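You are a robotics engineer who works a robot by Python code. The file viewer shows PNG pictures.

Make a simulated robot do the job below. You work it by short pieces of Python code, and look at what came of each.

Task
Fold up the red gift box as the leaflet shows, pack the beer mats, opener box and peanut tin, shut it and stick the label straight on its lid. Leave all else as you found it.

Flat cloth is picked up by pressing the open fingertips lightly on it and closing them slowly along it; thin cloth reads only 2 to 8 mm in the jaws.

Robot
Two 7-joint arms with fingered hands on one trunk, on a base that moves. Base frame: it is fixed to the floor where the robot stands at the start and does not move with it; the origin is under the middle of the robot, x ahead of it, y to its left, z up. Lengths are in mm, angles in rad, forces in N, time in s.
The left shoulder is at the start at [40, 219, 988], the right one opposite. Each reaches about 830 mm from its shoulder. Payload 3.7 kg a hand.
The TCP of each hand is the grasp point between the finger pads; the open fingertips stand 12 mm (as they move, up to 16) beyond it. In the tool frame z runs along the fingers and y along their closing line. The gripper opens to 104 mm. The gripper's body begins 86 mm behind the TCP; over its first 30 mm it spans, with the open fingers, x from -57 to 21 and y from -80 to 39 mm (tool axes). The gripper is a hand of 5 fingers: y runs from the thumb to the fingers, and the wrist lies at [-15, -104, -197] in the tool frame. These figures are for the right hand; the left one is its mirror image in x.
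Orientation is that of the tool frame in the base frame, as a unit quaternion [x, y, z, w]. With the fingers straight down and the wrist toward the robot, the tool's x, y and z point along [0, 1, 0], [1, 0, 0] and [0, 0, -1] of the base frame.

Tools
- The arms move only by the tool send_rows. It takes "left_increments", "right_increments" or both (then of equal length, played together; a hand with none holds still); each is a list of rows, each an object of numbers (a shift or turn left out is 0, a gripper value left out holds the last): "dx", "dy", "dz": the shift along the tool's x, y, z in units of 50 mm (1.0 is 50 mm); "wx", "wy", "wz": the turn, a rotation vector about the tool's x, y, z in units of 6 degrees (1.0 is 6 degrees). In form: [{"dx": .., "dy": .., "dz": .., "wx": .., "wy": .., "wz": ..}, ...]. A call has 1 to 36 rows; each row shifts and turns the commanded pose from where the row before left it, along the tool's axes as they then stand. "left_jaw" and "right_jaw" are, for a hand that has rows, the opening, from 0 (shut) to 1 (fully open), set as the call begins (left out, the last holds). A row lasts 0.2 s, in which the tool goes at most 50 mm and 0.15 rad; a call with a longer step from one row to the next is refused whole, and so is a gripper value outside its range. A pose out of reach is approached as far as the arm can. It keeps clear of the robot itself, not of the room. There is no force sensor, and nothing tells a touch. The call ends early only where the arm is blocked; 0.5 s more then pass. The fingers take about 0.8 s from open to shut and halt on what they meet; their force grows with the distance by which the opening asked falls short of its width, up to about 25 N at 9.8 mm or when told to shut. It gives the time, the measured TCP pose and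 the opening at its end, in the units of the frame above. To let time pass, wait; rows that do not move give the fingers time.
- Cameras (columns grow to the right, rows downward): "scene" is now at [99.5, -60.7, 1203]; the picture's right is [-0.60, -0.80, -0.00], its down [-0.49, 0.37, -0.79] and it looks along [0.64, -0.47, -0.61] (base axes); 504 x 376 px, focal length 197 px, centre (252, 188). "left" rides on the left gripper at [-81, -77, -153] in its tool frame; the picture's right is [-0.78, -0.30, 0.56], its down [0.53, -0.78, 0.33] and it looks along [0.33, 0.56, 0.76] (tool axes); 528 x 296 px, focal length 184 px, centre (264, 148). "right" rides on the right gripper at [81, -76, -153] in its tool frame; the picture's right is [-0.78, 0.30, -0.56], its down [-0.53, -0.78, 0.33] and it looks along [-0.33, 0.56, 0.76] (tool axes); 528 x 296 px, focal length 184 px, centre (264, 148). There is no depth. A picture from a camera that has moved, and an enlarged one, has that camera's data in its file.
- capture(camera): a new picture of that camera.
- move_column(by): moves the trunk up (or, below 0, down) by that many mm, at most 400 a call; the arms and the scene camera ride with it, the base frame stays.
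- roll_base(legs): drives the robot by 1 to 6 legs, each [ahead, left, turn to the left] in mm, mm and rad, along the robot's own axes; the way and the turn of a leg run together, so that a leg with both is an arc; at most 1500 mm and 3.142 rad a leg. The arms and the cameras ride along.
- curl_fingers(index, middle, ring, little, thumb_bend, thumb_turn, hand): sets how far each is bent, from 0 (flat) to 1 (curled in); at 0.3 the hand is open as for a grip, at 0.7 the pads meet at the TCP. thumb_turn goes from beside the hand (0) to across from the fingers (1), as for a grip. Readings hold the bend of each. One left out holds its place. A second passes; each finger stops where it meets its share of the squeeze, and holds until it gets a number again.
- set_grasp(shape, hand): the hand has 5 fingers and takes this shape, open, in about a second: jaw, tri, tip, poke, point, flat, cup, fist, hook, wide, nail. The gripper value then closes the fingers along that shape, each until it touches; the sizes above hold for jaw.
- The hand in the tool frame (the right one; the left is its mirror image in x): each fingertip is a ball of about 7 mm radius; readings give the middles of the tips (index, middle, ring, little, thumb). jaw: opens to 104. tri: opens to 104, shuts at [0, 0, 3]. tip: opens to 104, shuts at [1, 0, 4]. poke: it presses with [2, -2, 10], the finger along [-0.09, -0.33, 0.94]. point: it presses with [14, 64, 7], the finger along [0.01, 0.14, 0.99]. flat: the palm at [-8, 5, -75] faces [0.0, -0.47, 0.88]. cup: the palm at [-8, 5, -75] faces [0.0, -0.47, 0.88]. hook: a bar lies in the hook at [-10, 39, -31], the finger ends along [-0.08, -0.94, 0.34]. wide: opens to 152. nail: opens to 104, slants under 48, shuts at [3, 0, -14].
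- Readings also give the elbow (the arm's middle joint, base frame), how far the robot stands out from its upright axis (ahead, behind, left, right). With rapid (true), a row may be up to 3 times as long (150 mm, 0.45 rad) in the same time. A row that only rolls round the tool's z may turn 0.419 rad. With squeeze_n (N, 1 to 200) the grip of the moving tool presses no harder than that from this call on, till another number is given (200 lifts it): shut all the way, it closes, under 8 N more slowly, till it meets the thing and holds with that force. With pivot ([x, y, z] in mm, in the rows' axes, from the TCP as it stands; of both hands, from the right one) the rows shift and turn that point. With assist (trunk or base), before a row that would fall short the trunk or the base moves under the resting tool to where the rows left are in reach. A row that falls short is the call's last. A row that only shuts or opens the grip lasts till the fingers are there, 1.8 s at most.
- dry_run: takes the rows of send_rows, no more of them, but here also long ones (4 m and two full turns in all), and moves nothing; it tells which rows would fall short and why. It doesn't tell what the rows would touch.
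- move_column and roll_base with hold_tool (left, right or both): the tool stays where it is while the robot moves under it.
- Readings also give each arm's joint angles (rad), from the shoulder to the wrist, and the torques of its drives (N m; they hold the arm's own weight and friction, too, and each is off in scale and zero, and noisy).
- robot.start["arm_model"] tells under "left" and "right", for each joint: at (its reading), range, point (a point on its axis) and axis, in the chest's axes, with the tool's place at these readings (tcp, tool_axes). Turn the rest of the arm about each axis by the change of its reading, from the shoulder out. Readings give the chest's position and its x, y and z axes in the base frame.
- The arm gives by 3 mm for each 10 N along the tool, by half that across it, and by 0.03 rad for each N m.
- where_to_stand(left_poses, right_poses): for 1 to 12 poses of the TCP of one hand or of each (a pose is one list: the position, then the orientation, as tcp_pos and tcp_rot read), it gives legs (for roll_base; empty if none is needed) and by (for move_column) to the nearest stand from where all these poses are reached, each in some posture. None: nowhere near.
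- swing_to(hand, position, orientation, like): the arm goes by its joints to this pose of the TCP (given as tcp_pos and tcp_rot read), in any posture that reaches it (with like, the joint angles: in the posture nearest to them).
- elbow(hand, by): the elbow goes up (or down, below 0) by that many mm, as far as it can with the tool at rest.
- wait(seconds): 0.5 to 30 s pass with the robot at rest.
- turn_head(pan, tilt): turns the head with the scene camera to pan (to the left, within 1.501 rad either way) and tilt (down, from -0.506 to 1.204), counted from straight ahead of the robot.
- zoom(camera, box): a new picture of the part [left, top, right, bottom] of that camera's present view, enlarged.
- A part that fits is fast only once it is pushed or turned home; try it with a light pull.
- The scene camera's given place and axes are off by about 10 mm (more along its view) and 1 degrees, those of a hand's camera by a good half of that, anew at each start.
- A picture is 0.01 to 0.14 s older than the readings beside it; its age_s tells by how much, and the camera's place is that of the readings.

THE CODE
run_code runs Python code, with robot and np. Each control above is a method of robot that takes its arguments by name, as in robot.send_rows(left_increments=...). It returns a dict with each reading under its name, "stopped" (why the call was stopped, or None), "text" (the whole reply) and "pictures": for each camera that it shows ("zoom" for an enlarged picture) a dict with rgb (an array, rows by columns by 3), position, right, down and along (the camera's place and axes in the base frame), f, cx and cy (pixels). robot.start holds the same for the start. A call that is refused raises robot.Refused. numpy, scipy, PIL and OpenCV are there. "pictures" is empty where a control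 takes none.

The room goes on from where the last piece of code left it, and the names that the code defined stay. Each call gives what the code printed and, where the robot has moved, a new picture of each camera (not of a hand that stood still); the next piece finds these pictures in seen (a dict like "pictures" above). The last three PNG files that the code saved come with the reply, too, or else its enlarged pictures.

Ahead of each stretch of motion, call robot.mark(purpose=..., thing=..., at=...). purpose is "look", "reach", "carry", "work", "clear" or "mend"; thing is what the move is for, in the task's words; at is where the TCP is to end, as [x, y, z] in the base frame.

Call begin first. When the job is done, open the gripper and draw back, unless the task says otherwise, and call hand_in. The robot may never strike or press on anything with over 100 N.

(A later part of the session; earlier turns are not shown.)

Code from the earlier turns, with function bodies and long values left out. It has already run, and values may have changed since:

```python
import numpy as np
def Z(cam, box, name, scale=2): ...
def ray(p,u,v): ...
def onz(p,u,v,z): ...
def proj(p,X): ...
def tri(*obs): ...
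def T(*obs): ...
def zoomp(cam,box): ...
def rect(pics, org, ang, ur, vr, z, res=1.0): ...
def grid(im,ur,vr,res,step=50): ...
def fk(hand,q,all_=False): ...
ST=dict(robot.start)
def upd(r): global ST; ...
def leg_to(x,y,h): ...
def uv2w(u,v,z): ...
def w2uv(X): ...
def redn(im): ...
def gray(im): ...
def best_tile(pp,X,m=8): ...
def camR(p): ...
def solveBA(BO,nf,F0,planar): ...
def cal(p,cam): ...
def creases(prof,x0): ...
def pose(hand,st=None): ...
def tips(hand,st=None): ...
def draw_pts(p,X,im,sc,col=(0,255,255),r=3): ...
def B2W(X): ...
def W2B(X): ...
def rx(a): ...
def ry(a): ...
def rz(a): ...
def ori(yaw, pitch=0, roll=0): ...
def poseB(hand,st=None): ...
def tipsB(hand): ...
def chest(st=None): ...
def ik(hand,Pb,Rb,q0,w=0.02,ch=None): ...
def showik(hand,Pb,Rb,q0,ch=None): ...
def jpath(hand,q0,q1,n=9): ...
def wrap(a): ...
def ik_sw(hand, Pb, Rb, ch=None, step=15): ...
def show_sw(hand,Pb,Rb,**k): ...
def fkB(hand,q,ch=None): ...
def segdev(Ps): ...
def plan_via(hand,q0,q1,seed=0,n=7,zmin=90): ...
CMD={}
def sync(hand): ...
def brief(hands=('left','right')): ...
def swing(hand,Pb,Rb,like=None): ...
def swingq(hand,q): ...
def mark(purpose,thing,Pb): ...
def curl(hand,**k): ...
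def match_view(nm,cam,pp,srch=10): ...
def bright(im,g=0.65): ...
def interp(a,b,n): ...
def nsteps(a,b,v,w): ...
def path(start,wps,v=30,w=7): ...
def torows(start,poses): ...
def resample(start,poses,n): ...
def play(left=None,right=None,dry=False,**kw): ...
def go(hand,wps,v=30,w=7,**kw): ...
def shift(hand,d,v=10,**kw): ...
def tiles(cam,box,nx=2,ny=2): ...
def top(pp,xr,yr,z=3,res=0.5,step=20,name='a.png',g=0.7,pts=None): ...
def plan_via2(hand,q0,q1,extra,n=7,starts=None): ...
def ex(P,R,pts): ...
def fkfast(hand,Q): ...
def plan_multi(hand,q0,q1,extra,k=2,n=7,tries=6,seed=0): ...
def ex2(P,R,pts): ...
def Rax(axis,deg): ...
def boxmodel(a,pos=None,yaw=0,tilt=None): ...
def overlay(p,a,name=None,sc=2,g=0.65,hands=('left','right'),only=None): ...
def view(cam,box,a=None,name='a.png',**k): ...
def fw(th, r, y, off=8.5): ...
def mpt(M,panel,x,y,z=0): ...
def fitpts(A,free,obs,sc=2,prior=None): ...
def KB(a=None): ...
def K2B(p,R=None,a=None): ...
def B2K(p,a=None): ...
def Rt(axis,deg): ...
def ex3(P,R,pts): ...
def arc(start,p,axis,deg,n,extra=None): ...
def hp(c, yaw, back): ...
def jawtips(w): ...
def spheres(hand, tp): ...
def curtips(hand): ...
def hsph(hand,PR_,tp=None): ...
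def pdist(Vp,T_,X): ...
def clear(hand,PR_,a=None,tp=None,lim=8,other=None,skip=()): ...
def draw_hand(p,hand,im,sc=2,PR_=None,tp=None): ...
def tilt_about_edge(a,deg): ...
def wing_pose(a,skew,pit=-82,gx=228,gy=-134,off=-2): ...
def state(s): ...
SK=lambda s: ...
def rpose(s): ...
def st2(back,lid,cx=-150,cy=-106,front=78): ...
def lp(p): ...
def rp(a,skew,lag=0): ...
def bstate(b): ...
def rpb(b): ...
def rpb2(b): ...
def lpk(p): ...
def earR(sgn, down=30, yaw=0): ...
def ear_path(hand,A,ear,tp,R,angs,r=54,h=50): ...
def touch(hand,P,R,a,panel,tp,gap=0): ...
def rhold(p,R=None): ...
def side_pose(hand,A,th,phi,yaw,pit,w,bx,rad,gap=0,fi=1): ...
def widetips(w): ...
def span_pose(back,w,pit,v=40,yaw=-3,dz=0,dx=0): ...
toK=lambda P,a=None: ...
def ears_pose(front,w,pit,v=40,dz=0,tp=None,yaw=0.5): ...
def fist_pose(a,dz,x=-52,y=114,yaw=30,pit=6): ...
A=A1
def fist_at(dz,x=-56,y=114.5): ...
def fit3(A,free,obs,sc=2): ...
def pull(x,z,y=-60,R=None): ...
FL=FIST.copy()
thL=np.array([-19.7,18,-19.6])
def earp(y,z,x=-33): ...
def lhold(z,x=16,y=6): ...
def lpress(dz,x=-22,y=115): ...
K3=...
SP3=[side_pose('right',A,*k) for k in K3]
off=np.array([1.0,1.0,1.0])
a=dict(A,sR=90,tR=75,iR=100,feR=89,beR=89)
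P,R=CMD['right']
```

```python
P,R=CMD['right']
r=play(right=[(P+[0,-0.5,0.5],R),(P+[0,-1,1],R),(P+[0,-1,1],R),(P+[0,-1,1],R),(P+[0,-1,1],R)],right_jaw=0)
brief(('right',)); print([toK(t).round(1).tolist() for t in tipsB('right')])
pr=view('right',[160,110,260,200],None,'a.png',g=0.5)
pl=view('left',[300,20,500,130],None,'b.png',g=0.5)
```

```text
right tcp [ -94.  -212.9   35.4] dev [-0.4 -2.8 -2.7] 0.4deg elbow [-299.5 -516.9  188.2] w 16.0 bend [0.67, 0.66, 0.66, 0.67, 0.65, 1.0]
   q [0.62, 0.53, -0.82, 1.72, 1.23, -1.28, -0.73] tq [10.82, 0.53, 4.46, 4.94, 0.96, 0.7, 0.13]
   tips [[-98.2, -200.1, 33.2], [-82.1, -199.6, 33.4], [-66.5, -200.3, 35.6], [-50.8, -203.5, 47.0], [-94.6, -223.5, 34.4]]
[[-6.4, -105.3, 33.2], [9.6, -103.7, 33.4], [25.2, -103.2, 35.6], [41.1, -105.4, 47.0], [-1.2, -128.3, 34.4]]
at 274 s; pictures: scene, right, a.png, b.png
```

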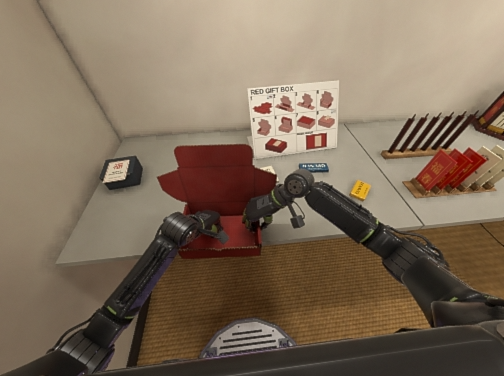

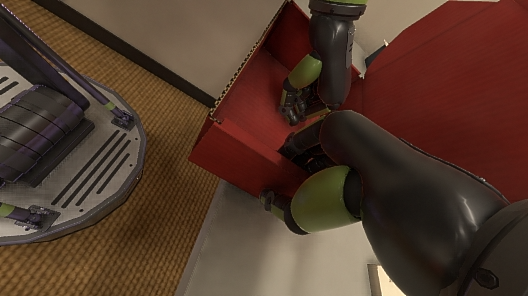

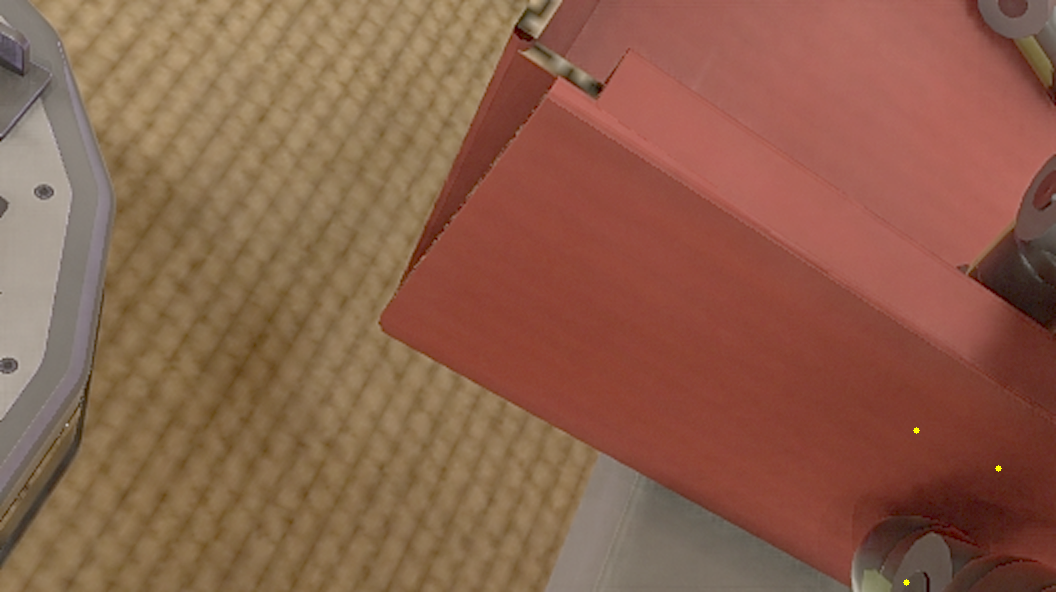

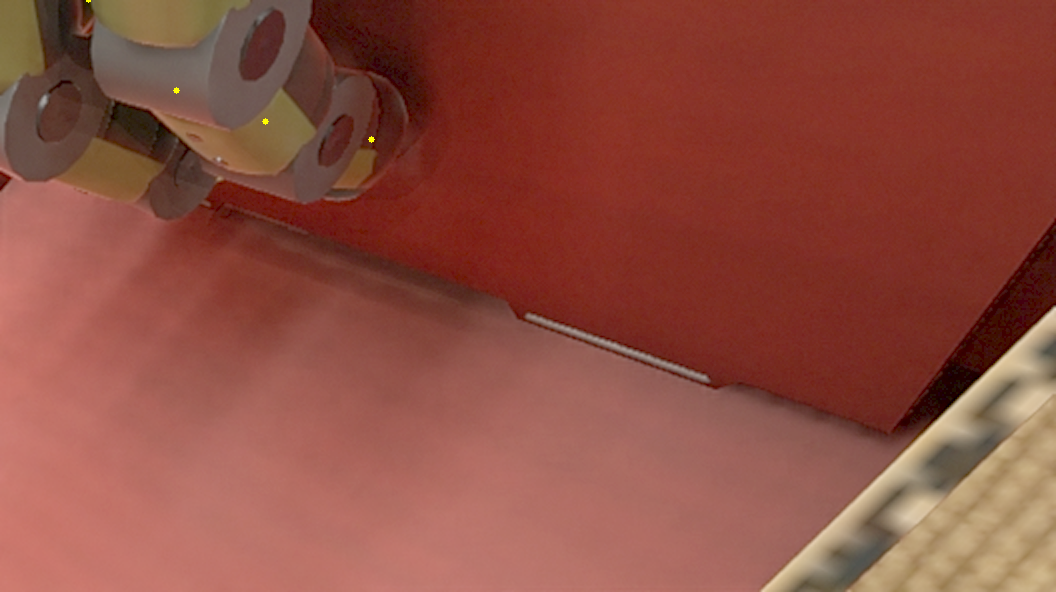

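```python
P,R=CMD['right']
r=play(right=[(P+[0,0,2],R),(P+[0,0,4],R),(P+[0,0,5],R),(P+[0,0,5],R),(P+[0,0,5],R)])
brief(('right',)); print([toK(t).round(1).tolist() for t in tipsB('right')])
pr=view('right',[160,110,260,200],None,'a.png',g=0.5)
pl=view('left',[300,20,500,130],None,'b.png',g=0.5)
```

```text
right tcp [ -93.2 -215.1   37. ] dev [ 0.5 -5.  -6.1] 0.6deg elbow [-299.6 -512.5  190.4] w 7.3 bend [0.69, 0.68, 0.68, 0.69, 0.68, 1.0]
   q [0.62, 0.53, -0.82, 1.72, 1.23, -1.29, -0.72] tq [12.92, -1.73, 5.58, 6.33, 1.74, 1.06, 0.19]
   tips [[-99.3, -204.9, 34.1], [-81.5, -204.0, 33.1], [-65.0, -206.0, 38.2], [-49.6, -207.1, 49.3], [-94.0, -224.7, 35.0]]
[[-7.2, -110.2, 34.1], [10.5, -108.0, 33.1], [27.2, -108.9, 38.2], [42.6, -108.9, 49.3], [-0.5, -129.5, 35.0]]
at 275 s; pictures: scene, right, a.png, b.png
```

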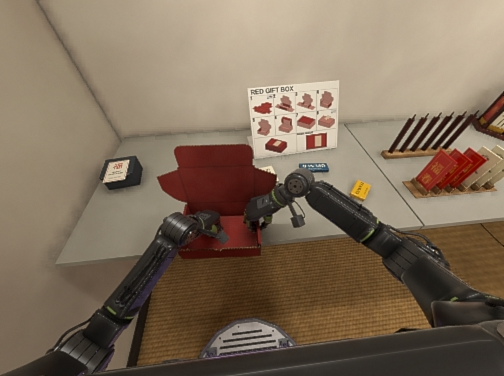

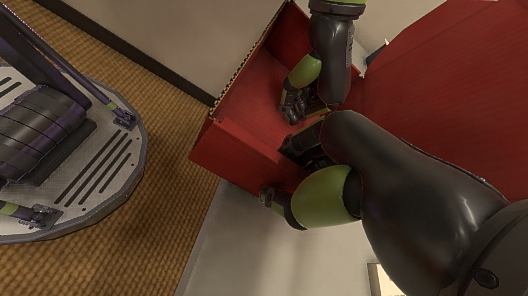

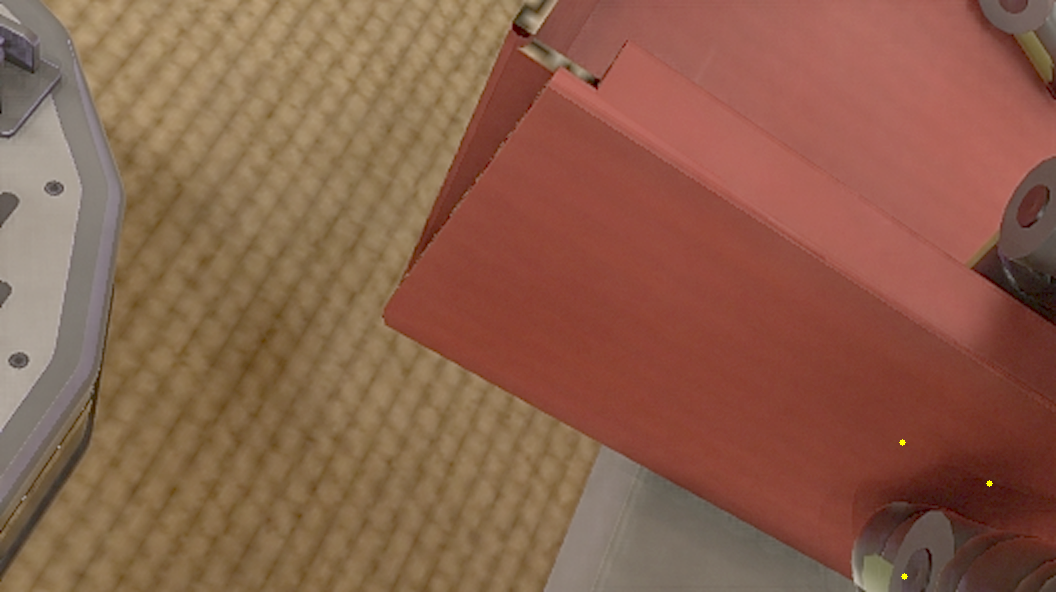

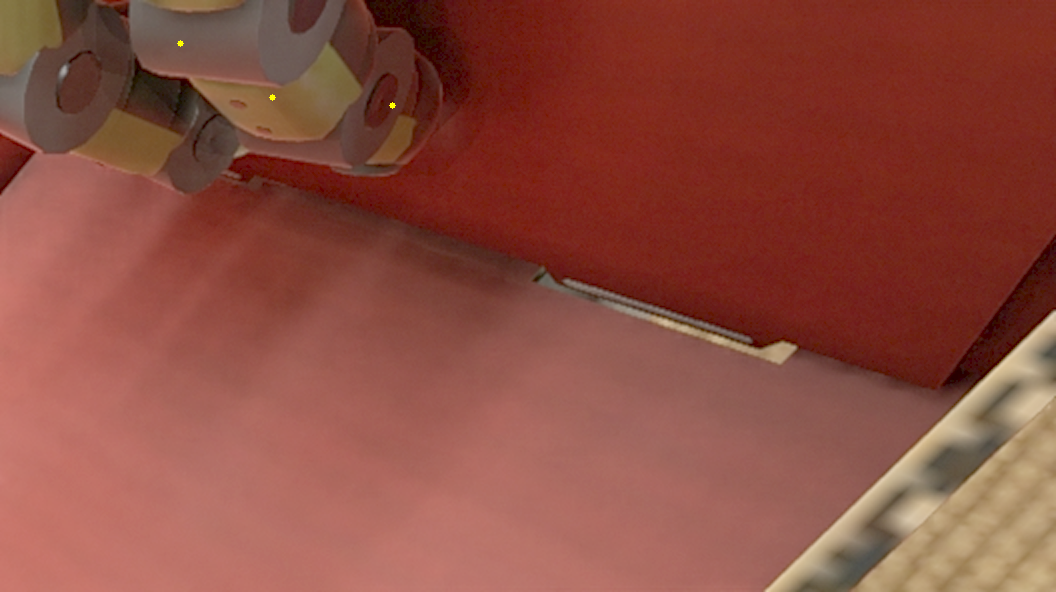

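```python
P,R=CMD['right']
r=play(right=[(P+[0,-1,-4],R),(P+[0,-2,-8],R),(P+[0,-2.5,-11],R),(P+[0,-2.5,-11],R)])
brief(('right',))
pl=view('left',[300,20,500,130],None,'a.png',g=0.5)
r=play(right=[CMD['right']]*4,right_jaw=10.5/104)
brief(('right',)); print([toK(t).round(1).tolist() for t in tipsB('right')])
pl=view('left',[300,20,500,130],None,'b.png',g=0.5)
pr=view('right',[160,110,260,200],None,'c.png',g=0.5)
```

```text
right tcp [ -93.2 -214.6   36.2] dev [ 0.4 -2.   4.1] 0.3deg elbow [-299.1 -515.6  186.8] w 7.3 bend [0.69, 0.68, 0.68, 0.69, 0.68, 1.0]
   q [0.62, 0.53, -0.82, 1.72, 1.24, -1.27, -0.74] tq [7.12, 1.9, 2.0, 2.51, 0.18, 0.22, 0.05]
   tips [[-99.4, -204.4, 33.3], [-81.6, -203.4, 32.4], [-65.1, -205.4, 37.6], [-49.8, -206.6, 48.9], [-93.6, -222.9, 33.9]]
right tcp [ -94.8 -214.3   30.2] dev [-1.2 -1.7 -1.9] 0.1deg elbow [-301.4 -513.7  188.3] w 10.6 bend [0.67, 0.67, 0.67, 0.68, 0.66, 1.0]
   q [0.61, 0.53, -0.82, 1.71, 1.23, -1.26, -0.74] tq [10.17, 2.16, 4.25, 4.26, 0.62, 0.27, 0.1]
   tips [[-99.7, -202.9, 25.9], [-83.3, -203.9, 26.6], [-66.0, -204.5, 30.0], [-51.4, -206.2, 42.9], [-94.9, -223.6, 28.2]]
[[-7.7, -108.2, 25.9], [8.7, -108.1, 26.6], [26.0, -107.5, 30.0], [40.7, -108.1, 42.9], [-1.4, -128.5, 28.2]]
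at 278 s; pictures: scene, right, a.png, b.png, c.png
```

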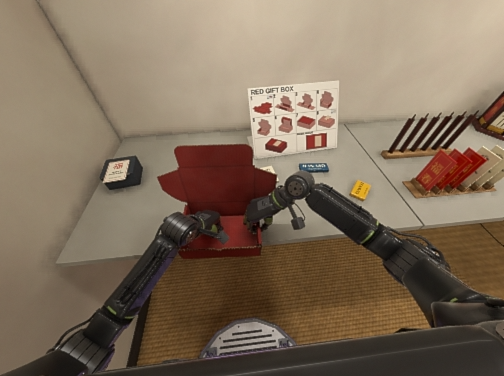

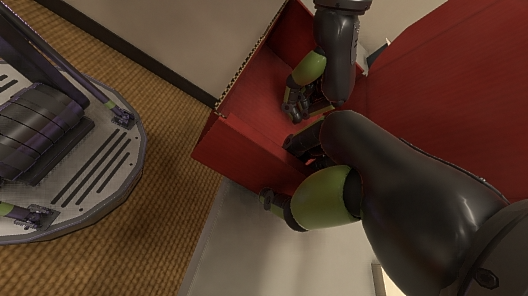

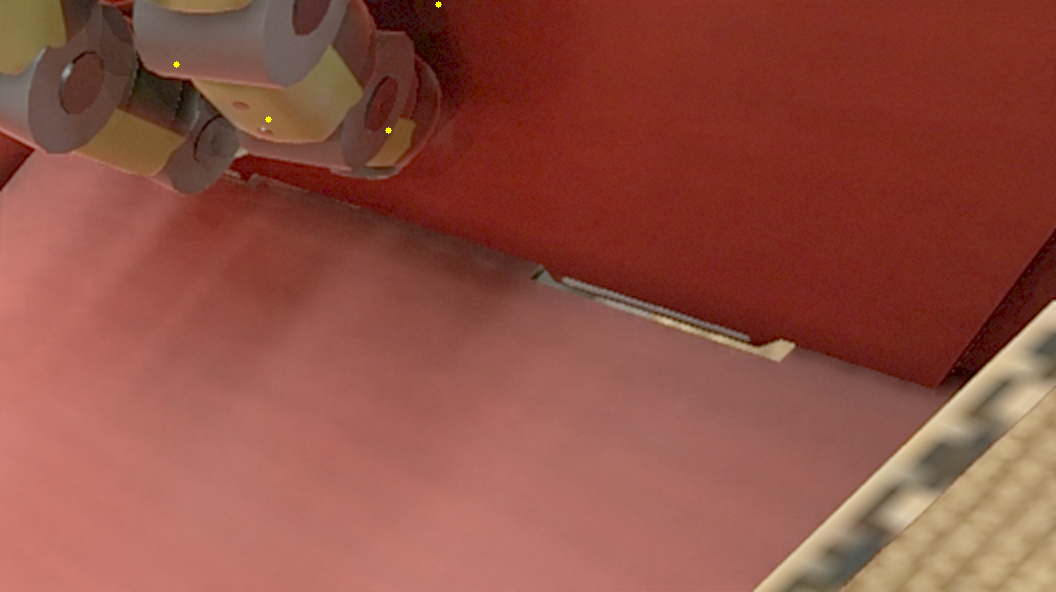

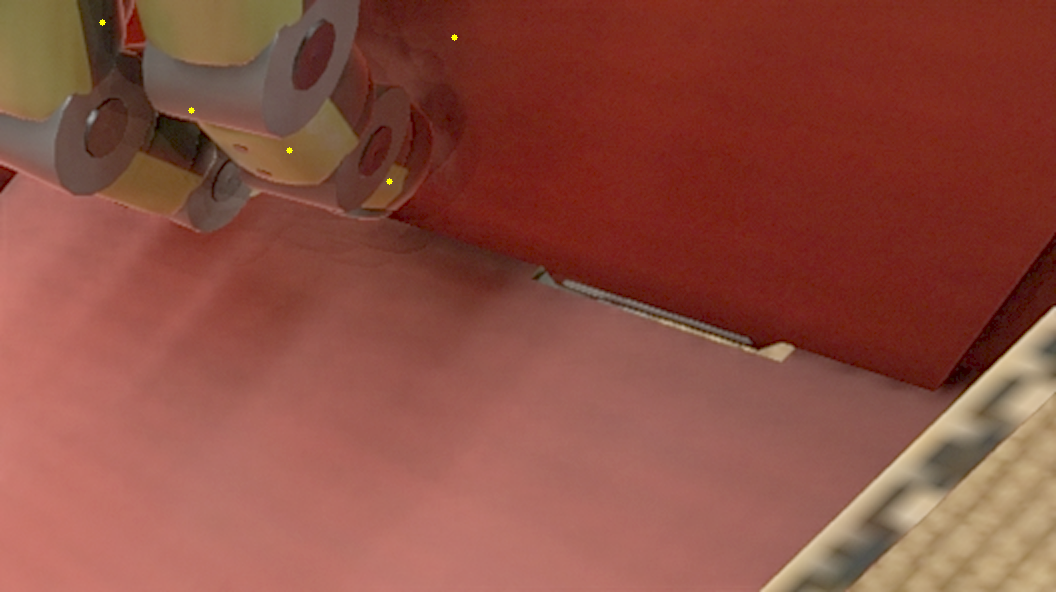

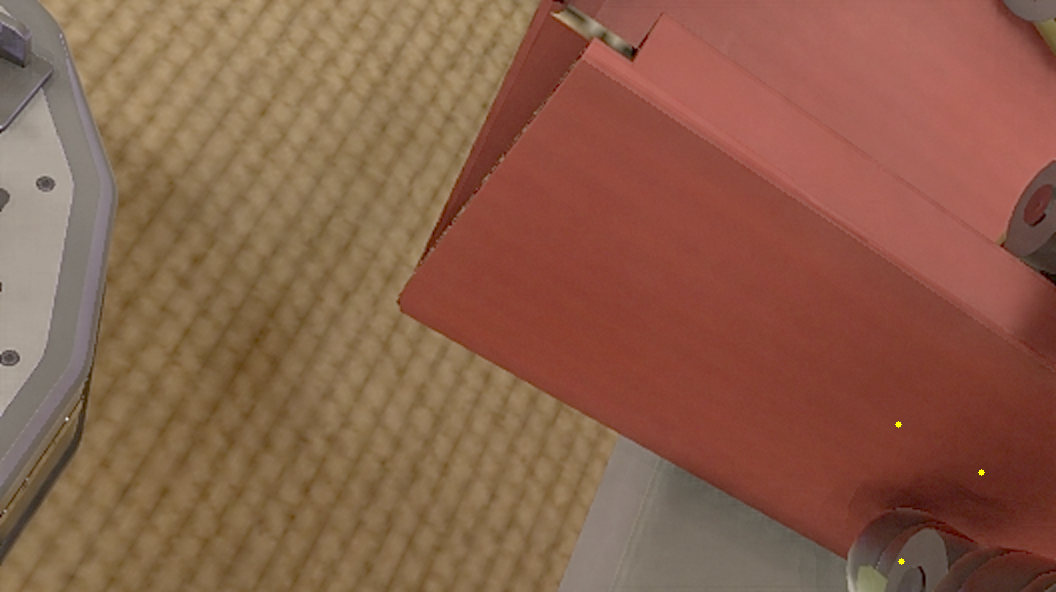

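```python
r=play(right=[CMD['right']]*4,right_jaw=16/104)
brief(('right',)); print([toK(t).round(1).tolist() for t in tipsB('right')])
pl=view('left',[360,40,480,110],None,'b.png',g=0.5)
pr=view('right',[160,110,260,200],None,'c.png',g=0.5)
```

```text
right tcp [ -95.1 -214.3   29.7] dev [-1.5 -1.7 -2.4] 0.5deg elbow [-302.1 -516.9  186.5] w 17.5 bend [0.64, 0.64, 0.64, 0.63, 0.63, 1.0]
   q [0.61, 0.53, -0.82, 1.71, 1.23, -1.26, -0.74] tq [10.96, 1.82, 4.77, 4.27, 0.55, 0.49, 0.01]
   tips [[-100.4, -199.2, 25.9], [-82.9, -200.4, 25.6], [-66.4, -201.2, 29.3], [-50.1, -199.3, 42.0], [-96.4, -229.6, 26.4]]
[[-8.6, -104.6, 25.9], [8.9, -104.5, 25.6], [25.4, -104.2, 29.3], [41.6, -101.1, 42.0], [-2.5, -134.7, 26.4]]
at 279 s; pictures: scene, right, b.png, c.png
```

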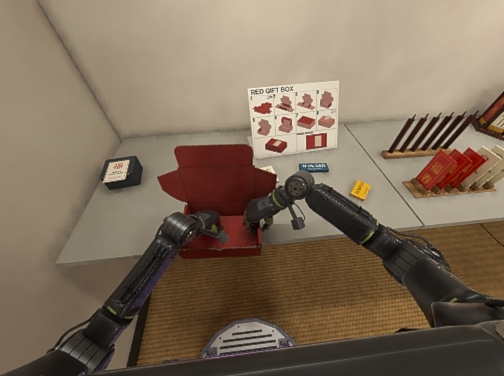

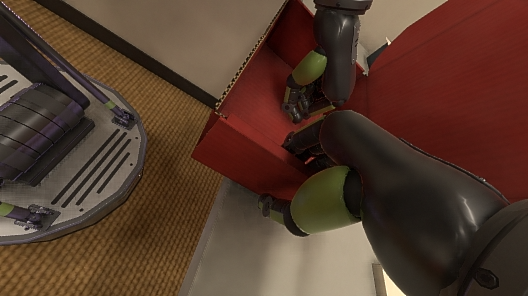

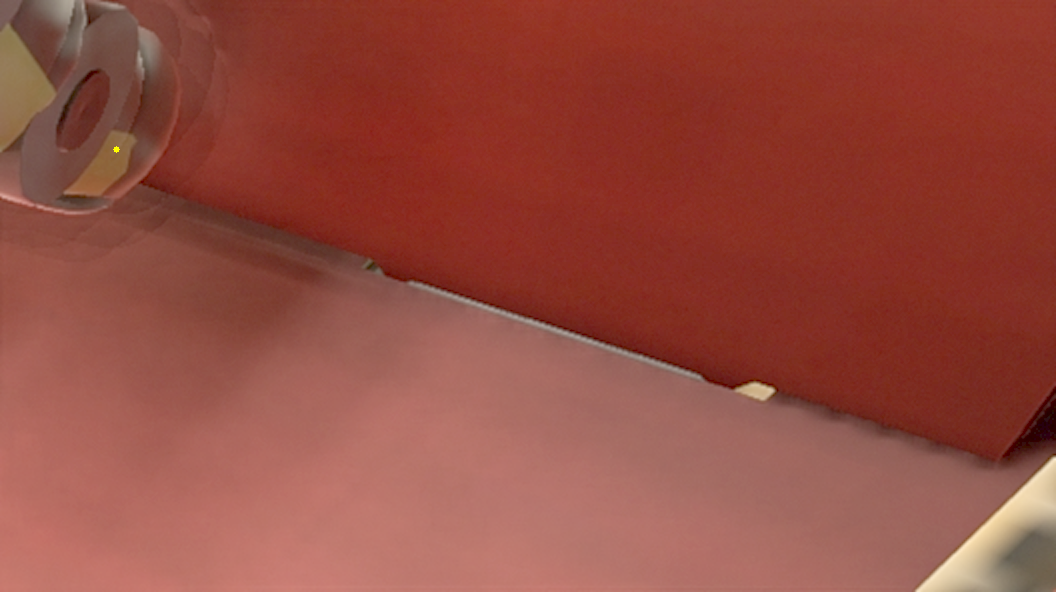

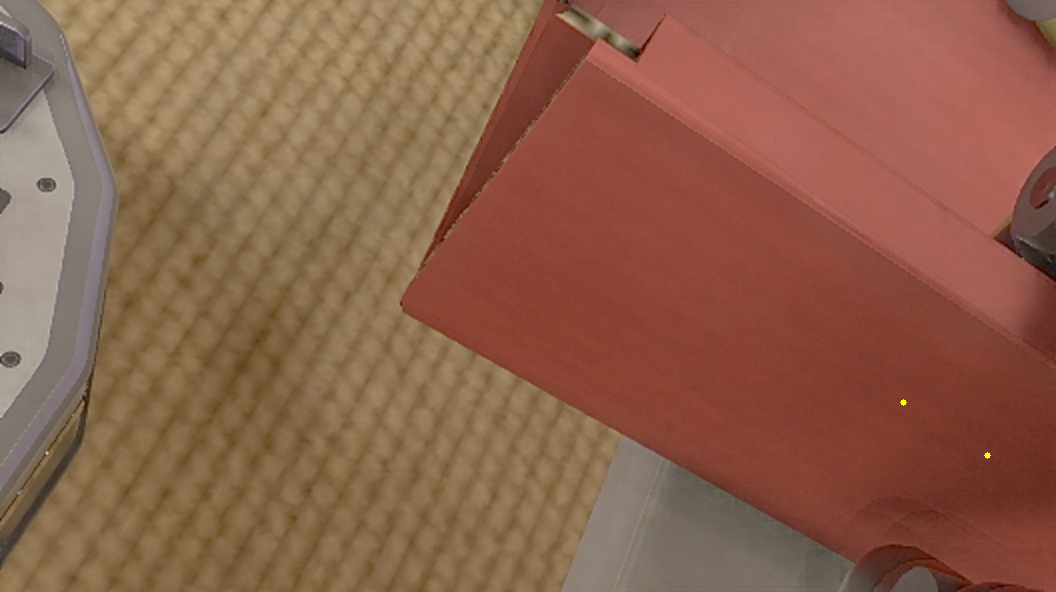

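```python
A.update(sR=90,tR=85,iR=95,feR=90,beR=90)
P0,R0=CMD['right']
wr=path(CMD['right'],[(P0+[-3,0,35],R0,18),(P0+[-12,-8,82],R0,24),(np.array([-75.,-330,135]),ori(90,0),35)],w=7)
Rl0=ori(0,-2)
def lp(x,z,y=-104): return np.array([x,y,z],float),Rl0
Pl=poseB('left')[0]
wl=path(CMD['left'],[((CMD['left'][0]+[0,0,26]),CMD['left'][1],13),(*lp(-72,16,-92),12)],w=6)
for q in wl: print(q[0].round(),clear('left',q,A,FL,lim=8,skip=('base',),other=hsph('right',poseB('right'))[0]))
mark('clear','right side wall of the gift box',wr[-1][0])
r=play(right=[CMD['right']]+wr,left=[CMD['left']]+wl,right_jaw=0.5)
brief()
print(clear('left',poseB('left'),A,lim=30,skip=('base',)))
p1=view('scene',[145,125,335,285],A,'c.png')
pl=view('left',[300,0,528,150],A,'b.png',g=0.5)
```

```text
[-80. -65. -15.] {'table:index': -2, 'table:middle': -4, 'table:ring': 2, 'table:thumb_tip': -4, 'table:thumb': 0}
[-80. -65.  -2.] {}
[-78. -72.   2.] {}
[-76. -79.   7.] {}
[-74. -85.  11.] {}
[-72. -92.  16.] {}
left tcp [-71.2 -91.3  15.6] dev [ 0.8  0.7 -0.4] 0.3deg elbow [-367.7  116.3  112.4] w 0.1 bend [1.0, 1.0, 1.0, 1.0, 0.86, 0.85]
   q [0.28, 0.17, -0.68, 1.91, -0.08, -1.55, 0.71] tq [7.87, -1.36, 3.1, 5.81, -0.67, 0.74, 0.2]
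   tips [[-73.7, -97.5, 73.3], [-76.1, -80.7, 73.1], [-78.8, -66.9, 78.0], [-79.1, -54.4, 82.0], [-53.4, -109.9, 33.5]]
right tcp [ -75.7 -331.5  133.8] dev [-0.7 -1.5 -1.2] 0.4deg elbow [-302.3 -578.1  245.1] w 52.1 bend [0.5, 0.5, 0.5, 0.5, 0.5, 1.0]
   q [0.74, 0.77, -0.63, 1.74, 1.56, -1.51, -0.9] tq [11.31, 4.99, 5.39, 2.53, 0.66, 0.41, -0.02]
   tips [[-82.2, -298.3, 129.6], [-64.7, -299.0, 129.3], [-47.5, -297.0, 134.4], [-32.7, -295.4, 145.4], [-75.5, -366.6, 131.6]]
{'back:palm': 28, 'lid:palm': 26, 'table:index': 30, 'table:middle': 30, 'table:thumb_tip': 26, 'table:thumb': 30}
at 283 s; pictures: scene, right, left, c.png, b.png
```

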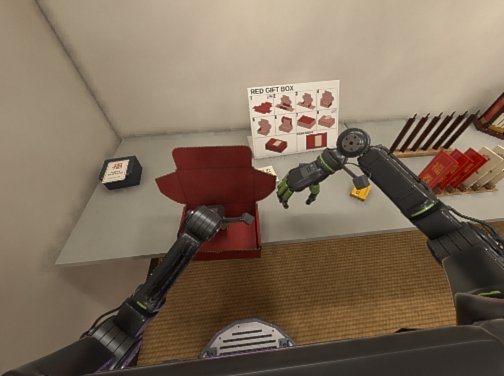

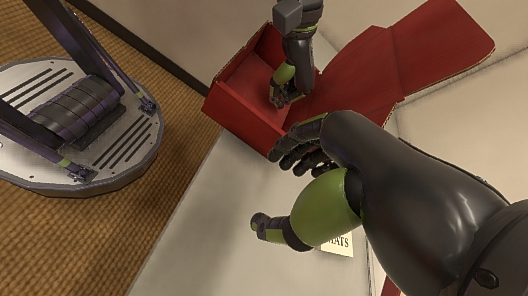

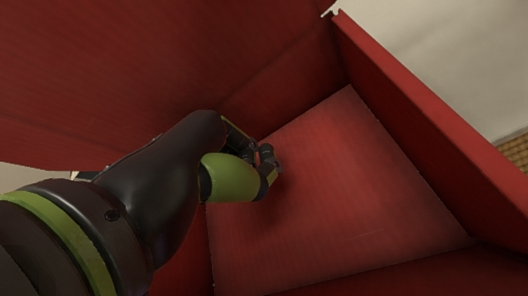

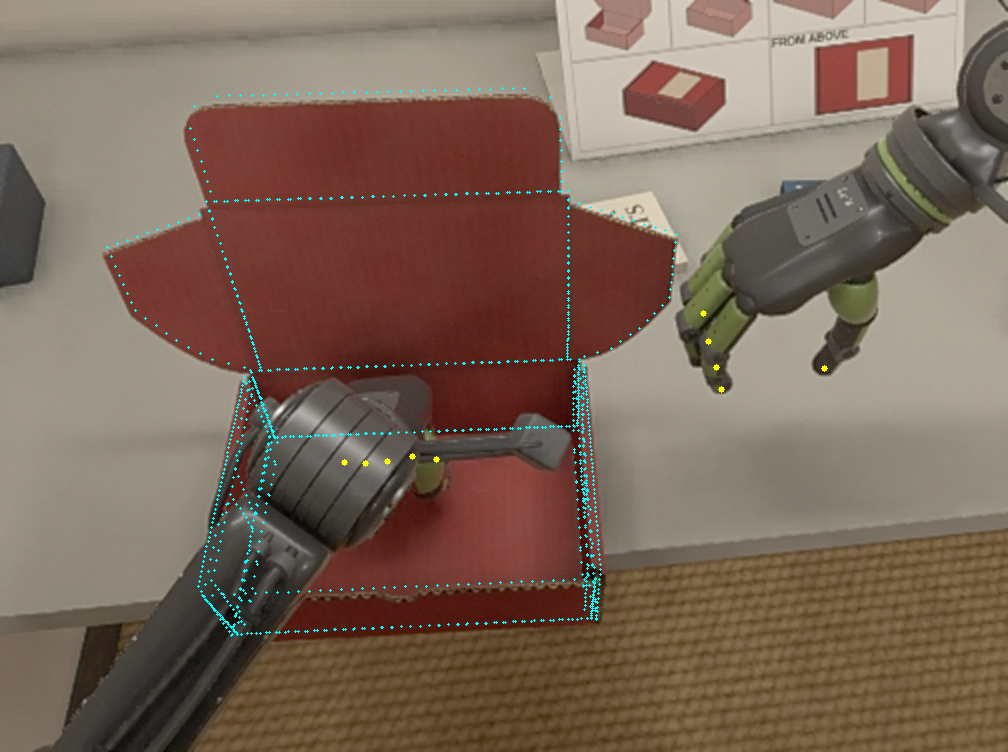

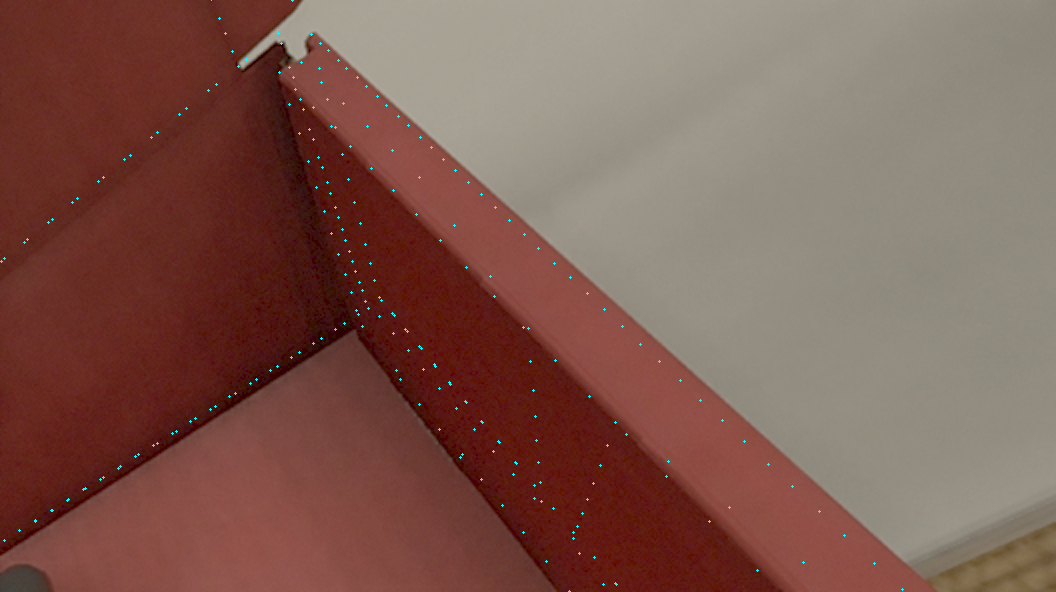

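```python
Rl0=ori(0,0)
mark('carry','gift box',lp(20,2,-112)[0])
r=go('left',[(*lp(-50,2,-112),16),(*lp(20,2,-112),14),(*lp(6,10,-112),14),(*lp(0,50,-114),25),(*lp(-10,96,-120),25)])
brief(('left',))
a=dict(A,x=-23,yaw=-3)
p1=view('scene',[145,105,335,265],a,'c.png')
pl=view('left',[150,20,528,296],a,'b.png',g=0.5)
pr=view('right',[150,0,450,280],a,'a.png',g=0.5)
```

```text
left tcp [  -9.9 -118.6   97. ] dev [0.1 1.4 1. ] 0.2deg elbow [-268.   113.4  167.5] w 0.1 bend [1.0, 1.0, 1.0, 1.0, 0.86, 0.85]
   q [0.65, 0.18, -0.81, 1.8, 0.12, -1.68, 0.84] tq [11.64, -2.73, 4.19, 4.96, -0.62, 0.53, 0.16]
   tips [[-14.5, -124.9, 154.5], [-16.9, -108.1, 154.3], [-19.8, -94.3, 159.1], [-20.3, -81.8, 163.1], [7.3, -137.2, 115.5]]
at 287 s; pictures: scene, left, c.png, b.png, a.png
```

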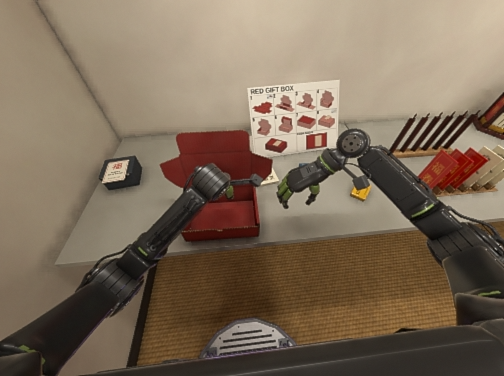

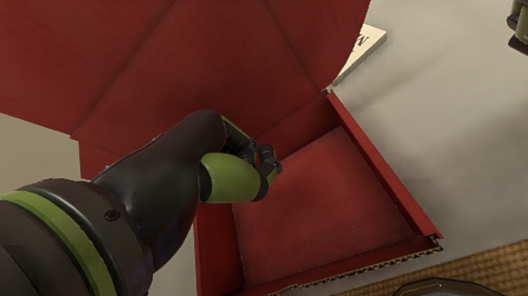

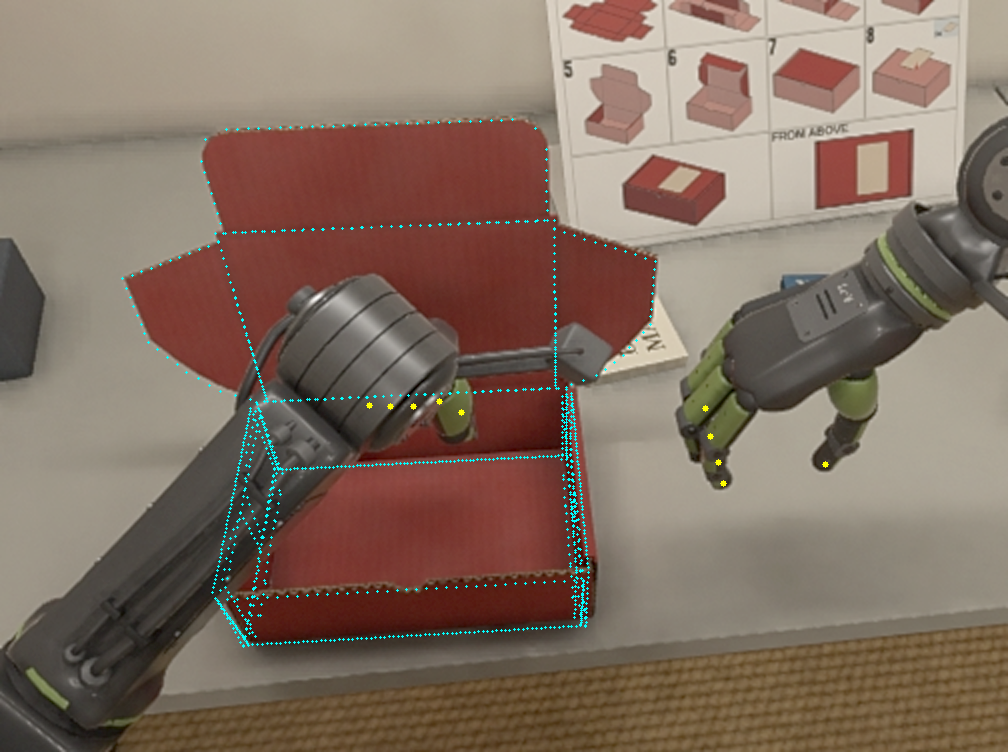

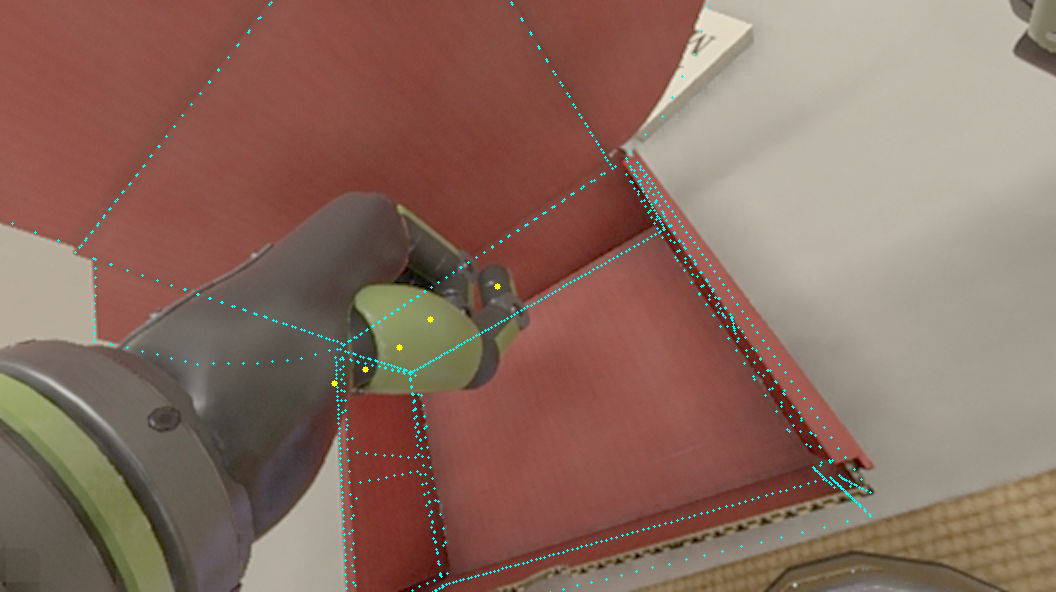

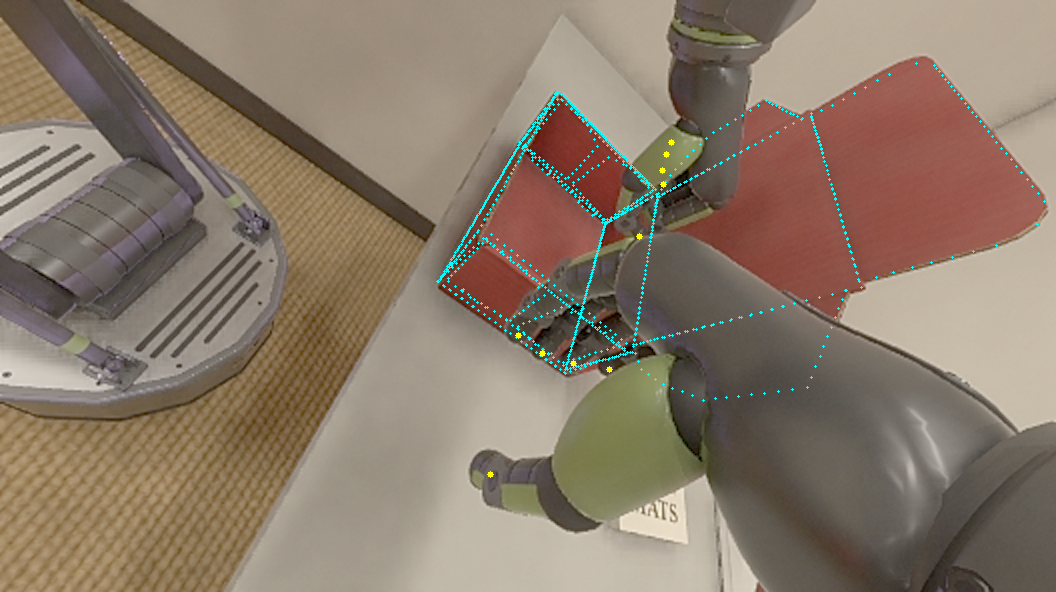

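```python
p1=view('scene',[170,185,280,250],None,'c.png',g=0.55)
pl=view('left',[300,70,460,270],None,'b.png',g=0.5)
pr=view('right',[190,10,320,150],None,'a.png',g=0.5)
```

```text
at 287 s; pictures: c.png, b.png, a.png
```

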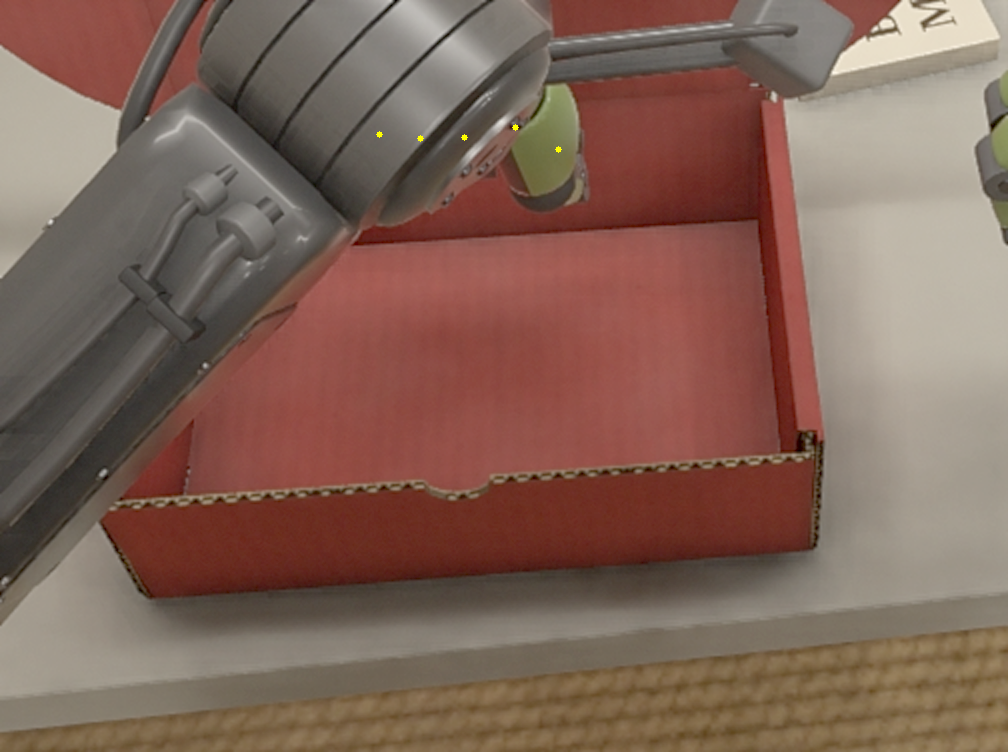

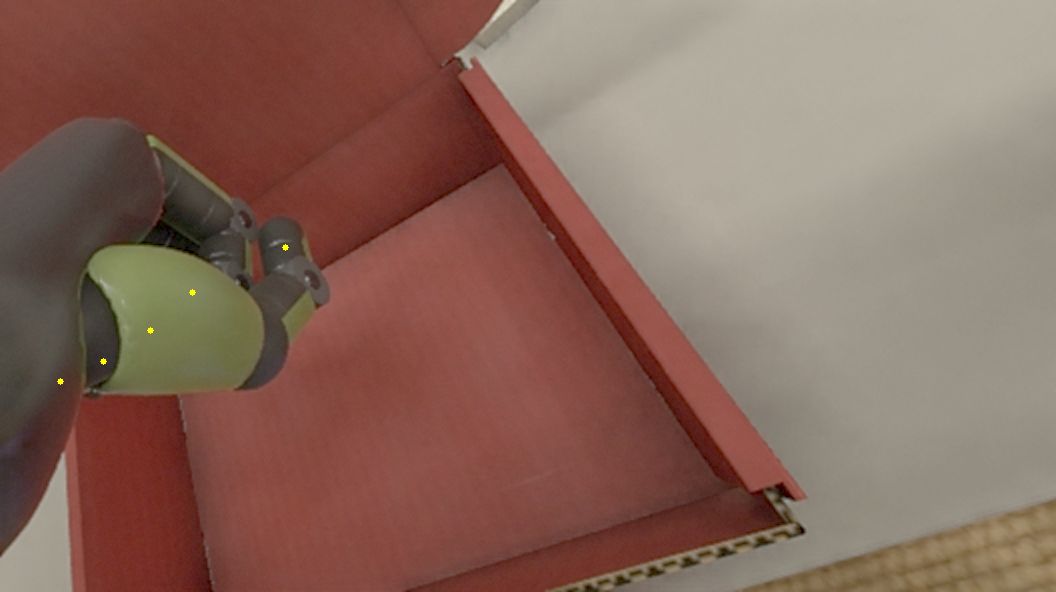

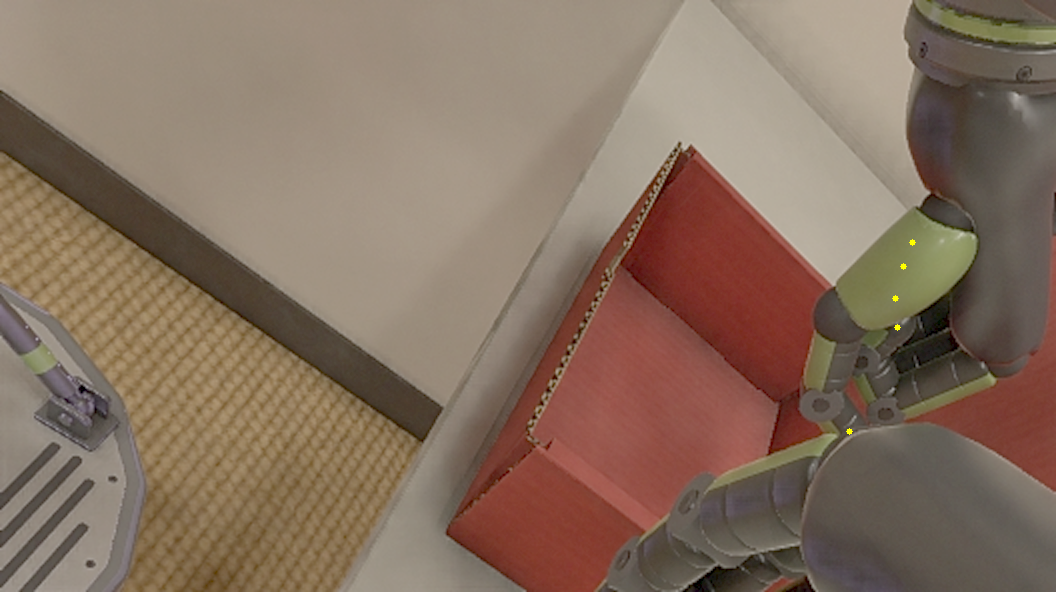

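```python
def T(*o): 
    X,e=tri(*[(p,u/2,v/2) for p,u,v in o]); return W2B(X).round(1),e
print('front outer',T((p1,824,438),(pl,806,497),(pr,536,447)))
print('front inner',T((p1,796,431),(pl,749,493),(pr,552,440)))
print('back outer',T((p1,782,98),(pl,476,60)))
print('back inner',T((p1,762,103),(pl,458,75)))
obs=[(p1,'sR',-77,-196,-1.5,824,438),(pl,'sR',-77,-196,-1.5,806,497),(pr,'sR',-77,-196,-1.5,536,447),(p1,'sR',77,-196,-1.5,782,98),(pl,'sR',77,-196,-1.5,476,60),
(p1,'front',-76,116.5,-1.5,150,597),(p1,'sR',-77,-120,-1.5,818,547),(pr,'sR',-77,-120,-1.5,447,533),(p1,'front',-152,116.5,-1.5,108,508),(pr,'front',-152,116.5,-1.5,680,143),(pl,'front',-152,-116.5,-1.5,804,533),(pr,'front',-152,-116.5,-1.5,527,438),(p1,'base',74.5,-111,1.5,757,220),(pl,'base',74.5,-111,1.5,503,163)]
a=fit3(dict(A,x=-22,yaw=-2),['x','y','z','yaw','front','sR'],obs)
```

```text
front outer (array([-101.9, -217.3,   80.8]), [2.2, 1.5, 3.1])
front inner (array([ -97.6, -208.6,   79.8]), [2.2, 1.2, 2.8])
back outer (array([  60. , -223.8,   72.2]), [0.7, 0.7])
back inner (array([  55.8, -215.2,   75.7]), [0.8, 0.8])
{'x': -19.8, 'y': -99.4, 'z': 2.7, 'yaw': -2.0, 'front': 85.4, 'sR': 90.8} res [1.9, 0.9, 3.8, 1.0, 0.7, 3.0, 1.4, 2.6, 3.6, 2.5, 2.1, 2.9, 1.1, 1.1]
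at 287 s; pictures: none, as the robot has not moved
```

```python
A.update(x=-19.8,y=-99.4,yaw=-2.0,front=85.4,back=86)
Rq=ori(-12,0)
def rpress(dz,x=-8,y=-115.3): return K2B((x,y,81.5+7.5+dz),a=A)-Rq@thL,Rq
hv=(np.array([125.,-385,125]),ori(105,0))
wl=path(CMD['left'],[(*rpress(16),22),(*rpress(0),8),(*rpress(-32),7)])
wr=path(CMD['right'],[hv],v=25,w=6)
n=len(wl); wr=resample(CMD['right'],wr,n)
tpo=jawtips(104)
for l,r_ in zip(wl,wr): print(l[0].round(),r_[0].round(),clear('right',r_,A,tpo,lim=20,other=hsph('left',l)[0]))
play(left=wl,right=wr,dry=True)
mark('work','top of the right side wall of the gift box',wl[-1][0])
r=play(left=wl,right=wr,right_jaw=1.0)
brief()
pl=view('left',[230,60,400,270],None,'b.png',g=0.5)
pr=view('right',[100,0,450,296],A,'a.png',g=0.55)
p1=view('scene',[145,105,335,265],A,'c.png')
```

```text
[ -19. -138.   93.] [ -57. -335.  134.] {}
[ -28. -156.   91.] [ -39. -340.  133.] {}
[ -36. -174.   88.] [ -20. -345.  132.] {}
[ -45. -191.   85.] [  -2. -350.  131.] {'wR:little': 14, 'wR:little_tip': 14}
[ -45. -191.   77.] [  16. -355.  130.] {'wR:ring_tip': 18, 'wR:little': 7, 'wR:little_tip': 7, 'wR:ring': 12}
[ -45. -191.   69.] [  34. -360.  130.] {'wR:middle': 17, 'wR:ring_tip': 16, 'wR:little': 15, 'wR:little_tip': 16, 'wR:ring': 8}
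[ -45. -191.   63.] [  52. -365.  129.] {'wR:middle': 15, 'wR:ring': 17}
[ -45. -191.   57.] [  70. -370.  128.] {}
[ -45. -191.   50.] [  89. -375.  127.] {}
[ -45. -191.   44.] [ 107. -380.  126.] {}
[ -45. -191.   37.] [ 125. -385.  125.] {}
right hand would fall short: row 10, 11 (row 10: the arm is stretched; short by 19.0 mm and 0.017 rad; no clear posture reaches the last pose from here; it does with the base 100.0 mm ahead and 0.0 to the left; it does with the tool turned by [-0.035, -0.524, 0.0] rad about the base axes; with assist the robot looks for a place from which the rows are in reach)
left fingertips at the last pose, as now bent (base frame): [[488.0, -366.0, 876.0], [495.0, -351.0, 875.0], [500.0, -337.0, 880.0], [506.0, -327.0, 884.0], [500.0, -388.0, 837.0]]
right fingertips at the last pose, as now bent (base frame): [[585.0, -572.0, 899.0], [602.0, -574.0, 899.0], [619.0, -574.0, 903.0], [634.0, -573.0, 915.0], [585.0, -641.0, 900.0]]
left tcp [ -44.9 -195.7   60.7] dev [ 0.5 -4.4 23.3] 2.5deg elbow [-278.8   89.7  153.9] w 95.9 bend [1.0, 1.0, 1.0, 1.0, 0.9, 0.84]
   q [0.59, 0.11, -0.95, 1.75, 0.1, -1.5, 0.8] tq [1.09, 5.02, 0.81, -3.25, 0.11, -1.92, -0.16]
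   tips [[-52.3, -198.9, 118.4], [-50.8, -182.0, 117.4], [-50.8, -167.8, 121.7], [-48.5, -155.3, 125.3], [-28.5, -219.4, 87.0]]
right tcp [  85.7 -377.7  125.3] dev [-39.3   7.3   0.3] 2.9deg elbow [-164.  -427.6  359.7] w 98.7 bend [0.3, 0.3, 0.3, 0.32, 0.34, 0.97]
   q [1.36, 0.24, -0.79, 0.18, 1.44, -1.7, -1.88] tq [17.16, 1.08, 1.66, 3.85, 0.75, -0.22, 0.04]
   tips [[67.8, -322.4, 122.6], [84.7, -317.8, 121.0], [100.4, -313.6, 124.4], [114.9, -315.4, 143.0], [98.1, -435.4, 123.5]]
at 289 s; pictures: scene, right, left, b.png, a.png, c.png
```

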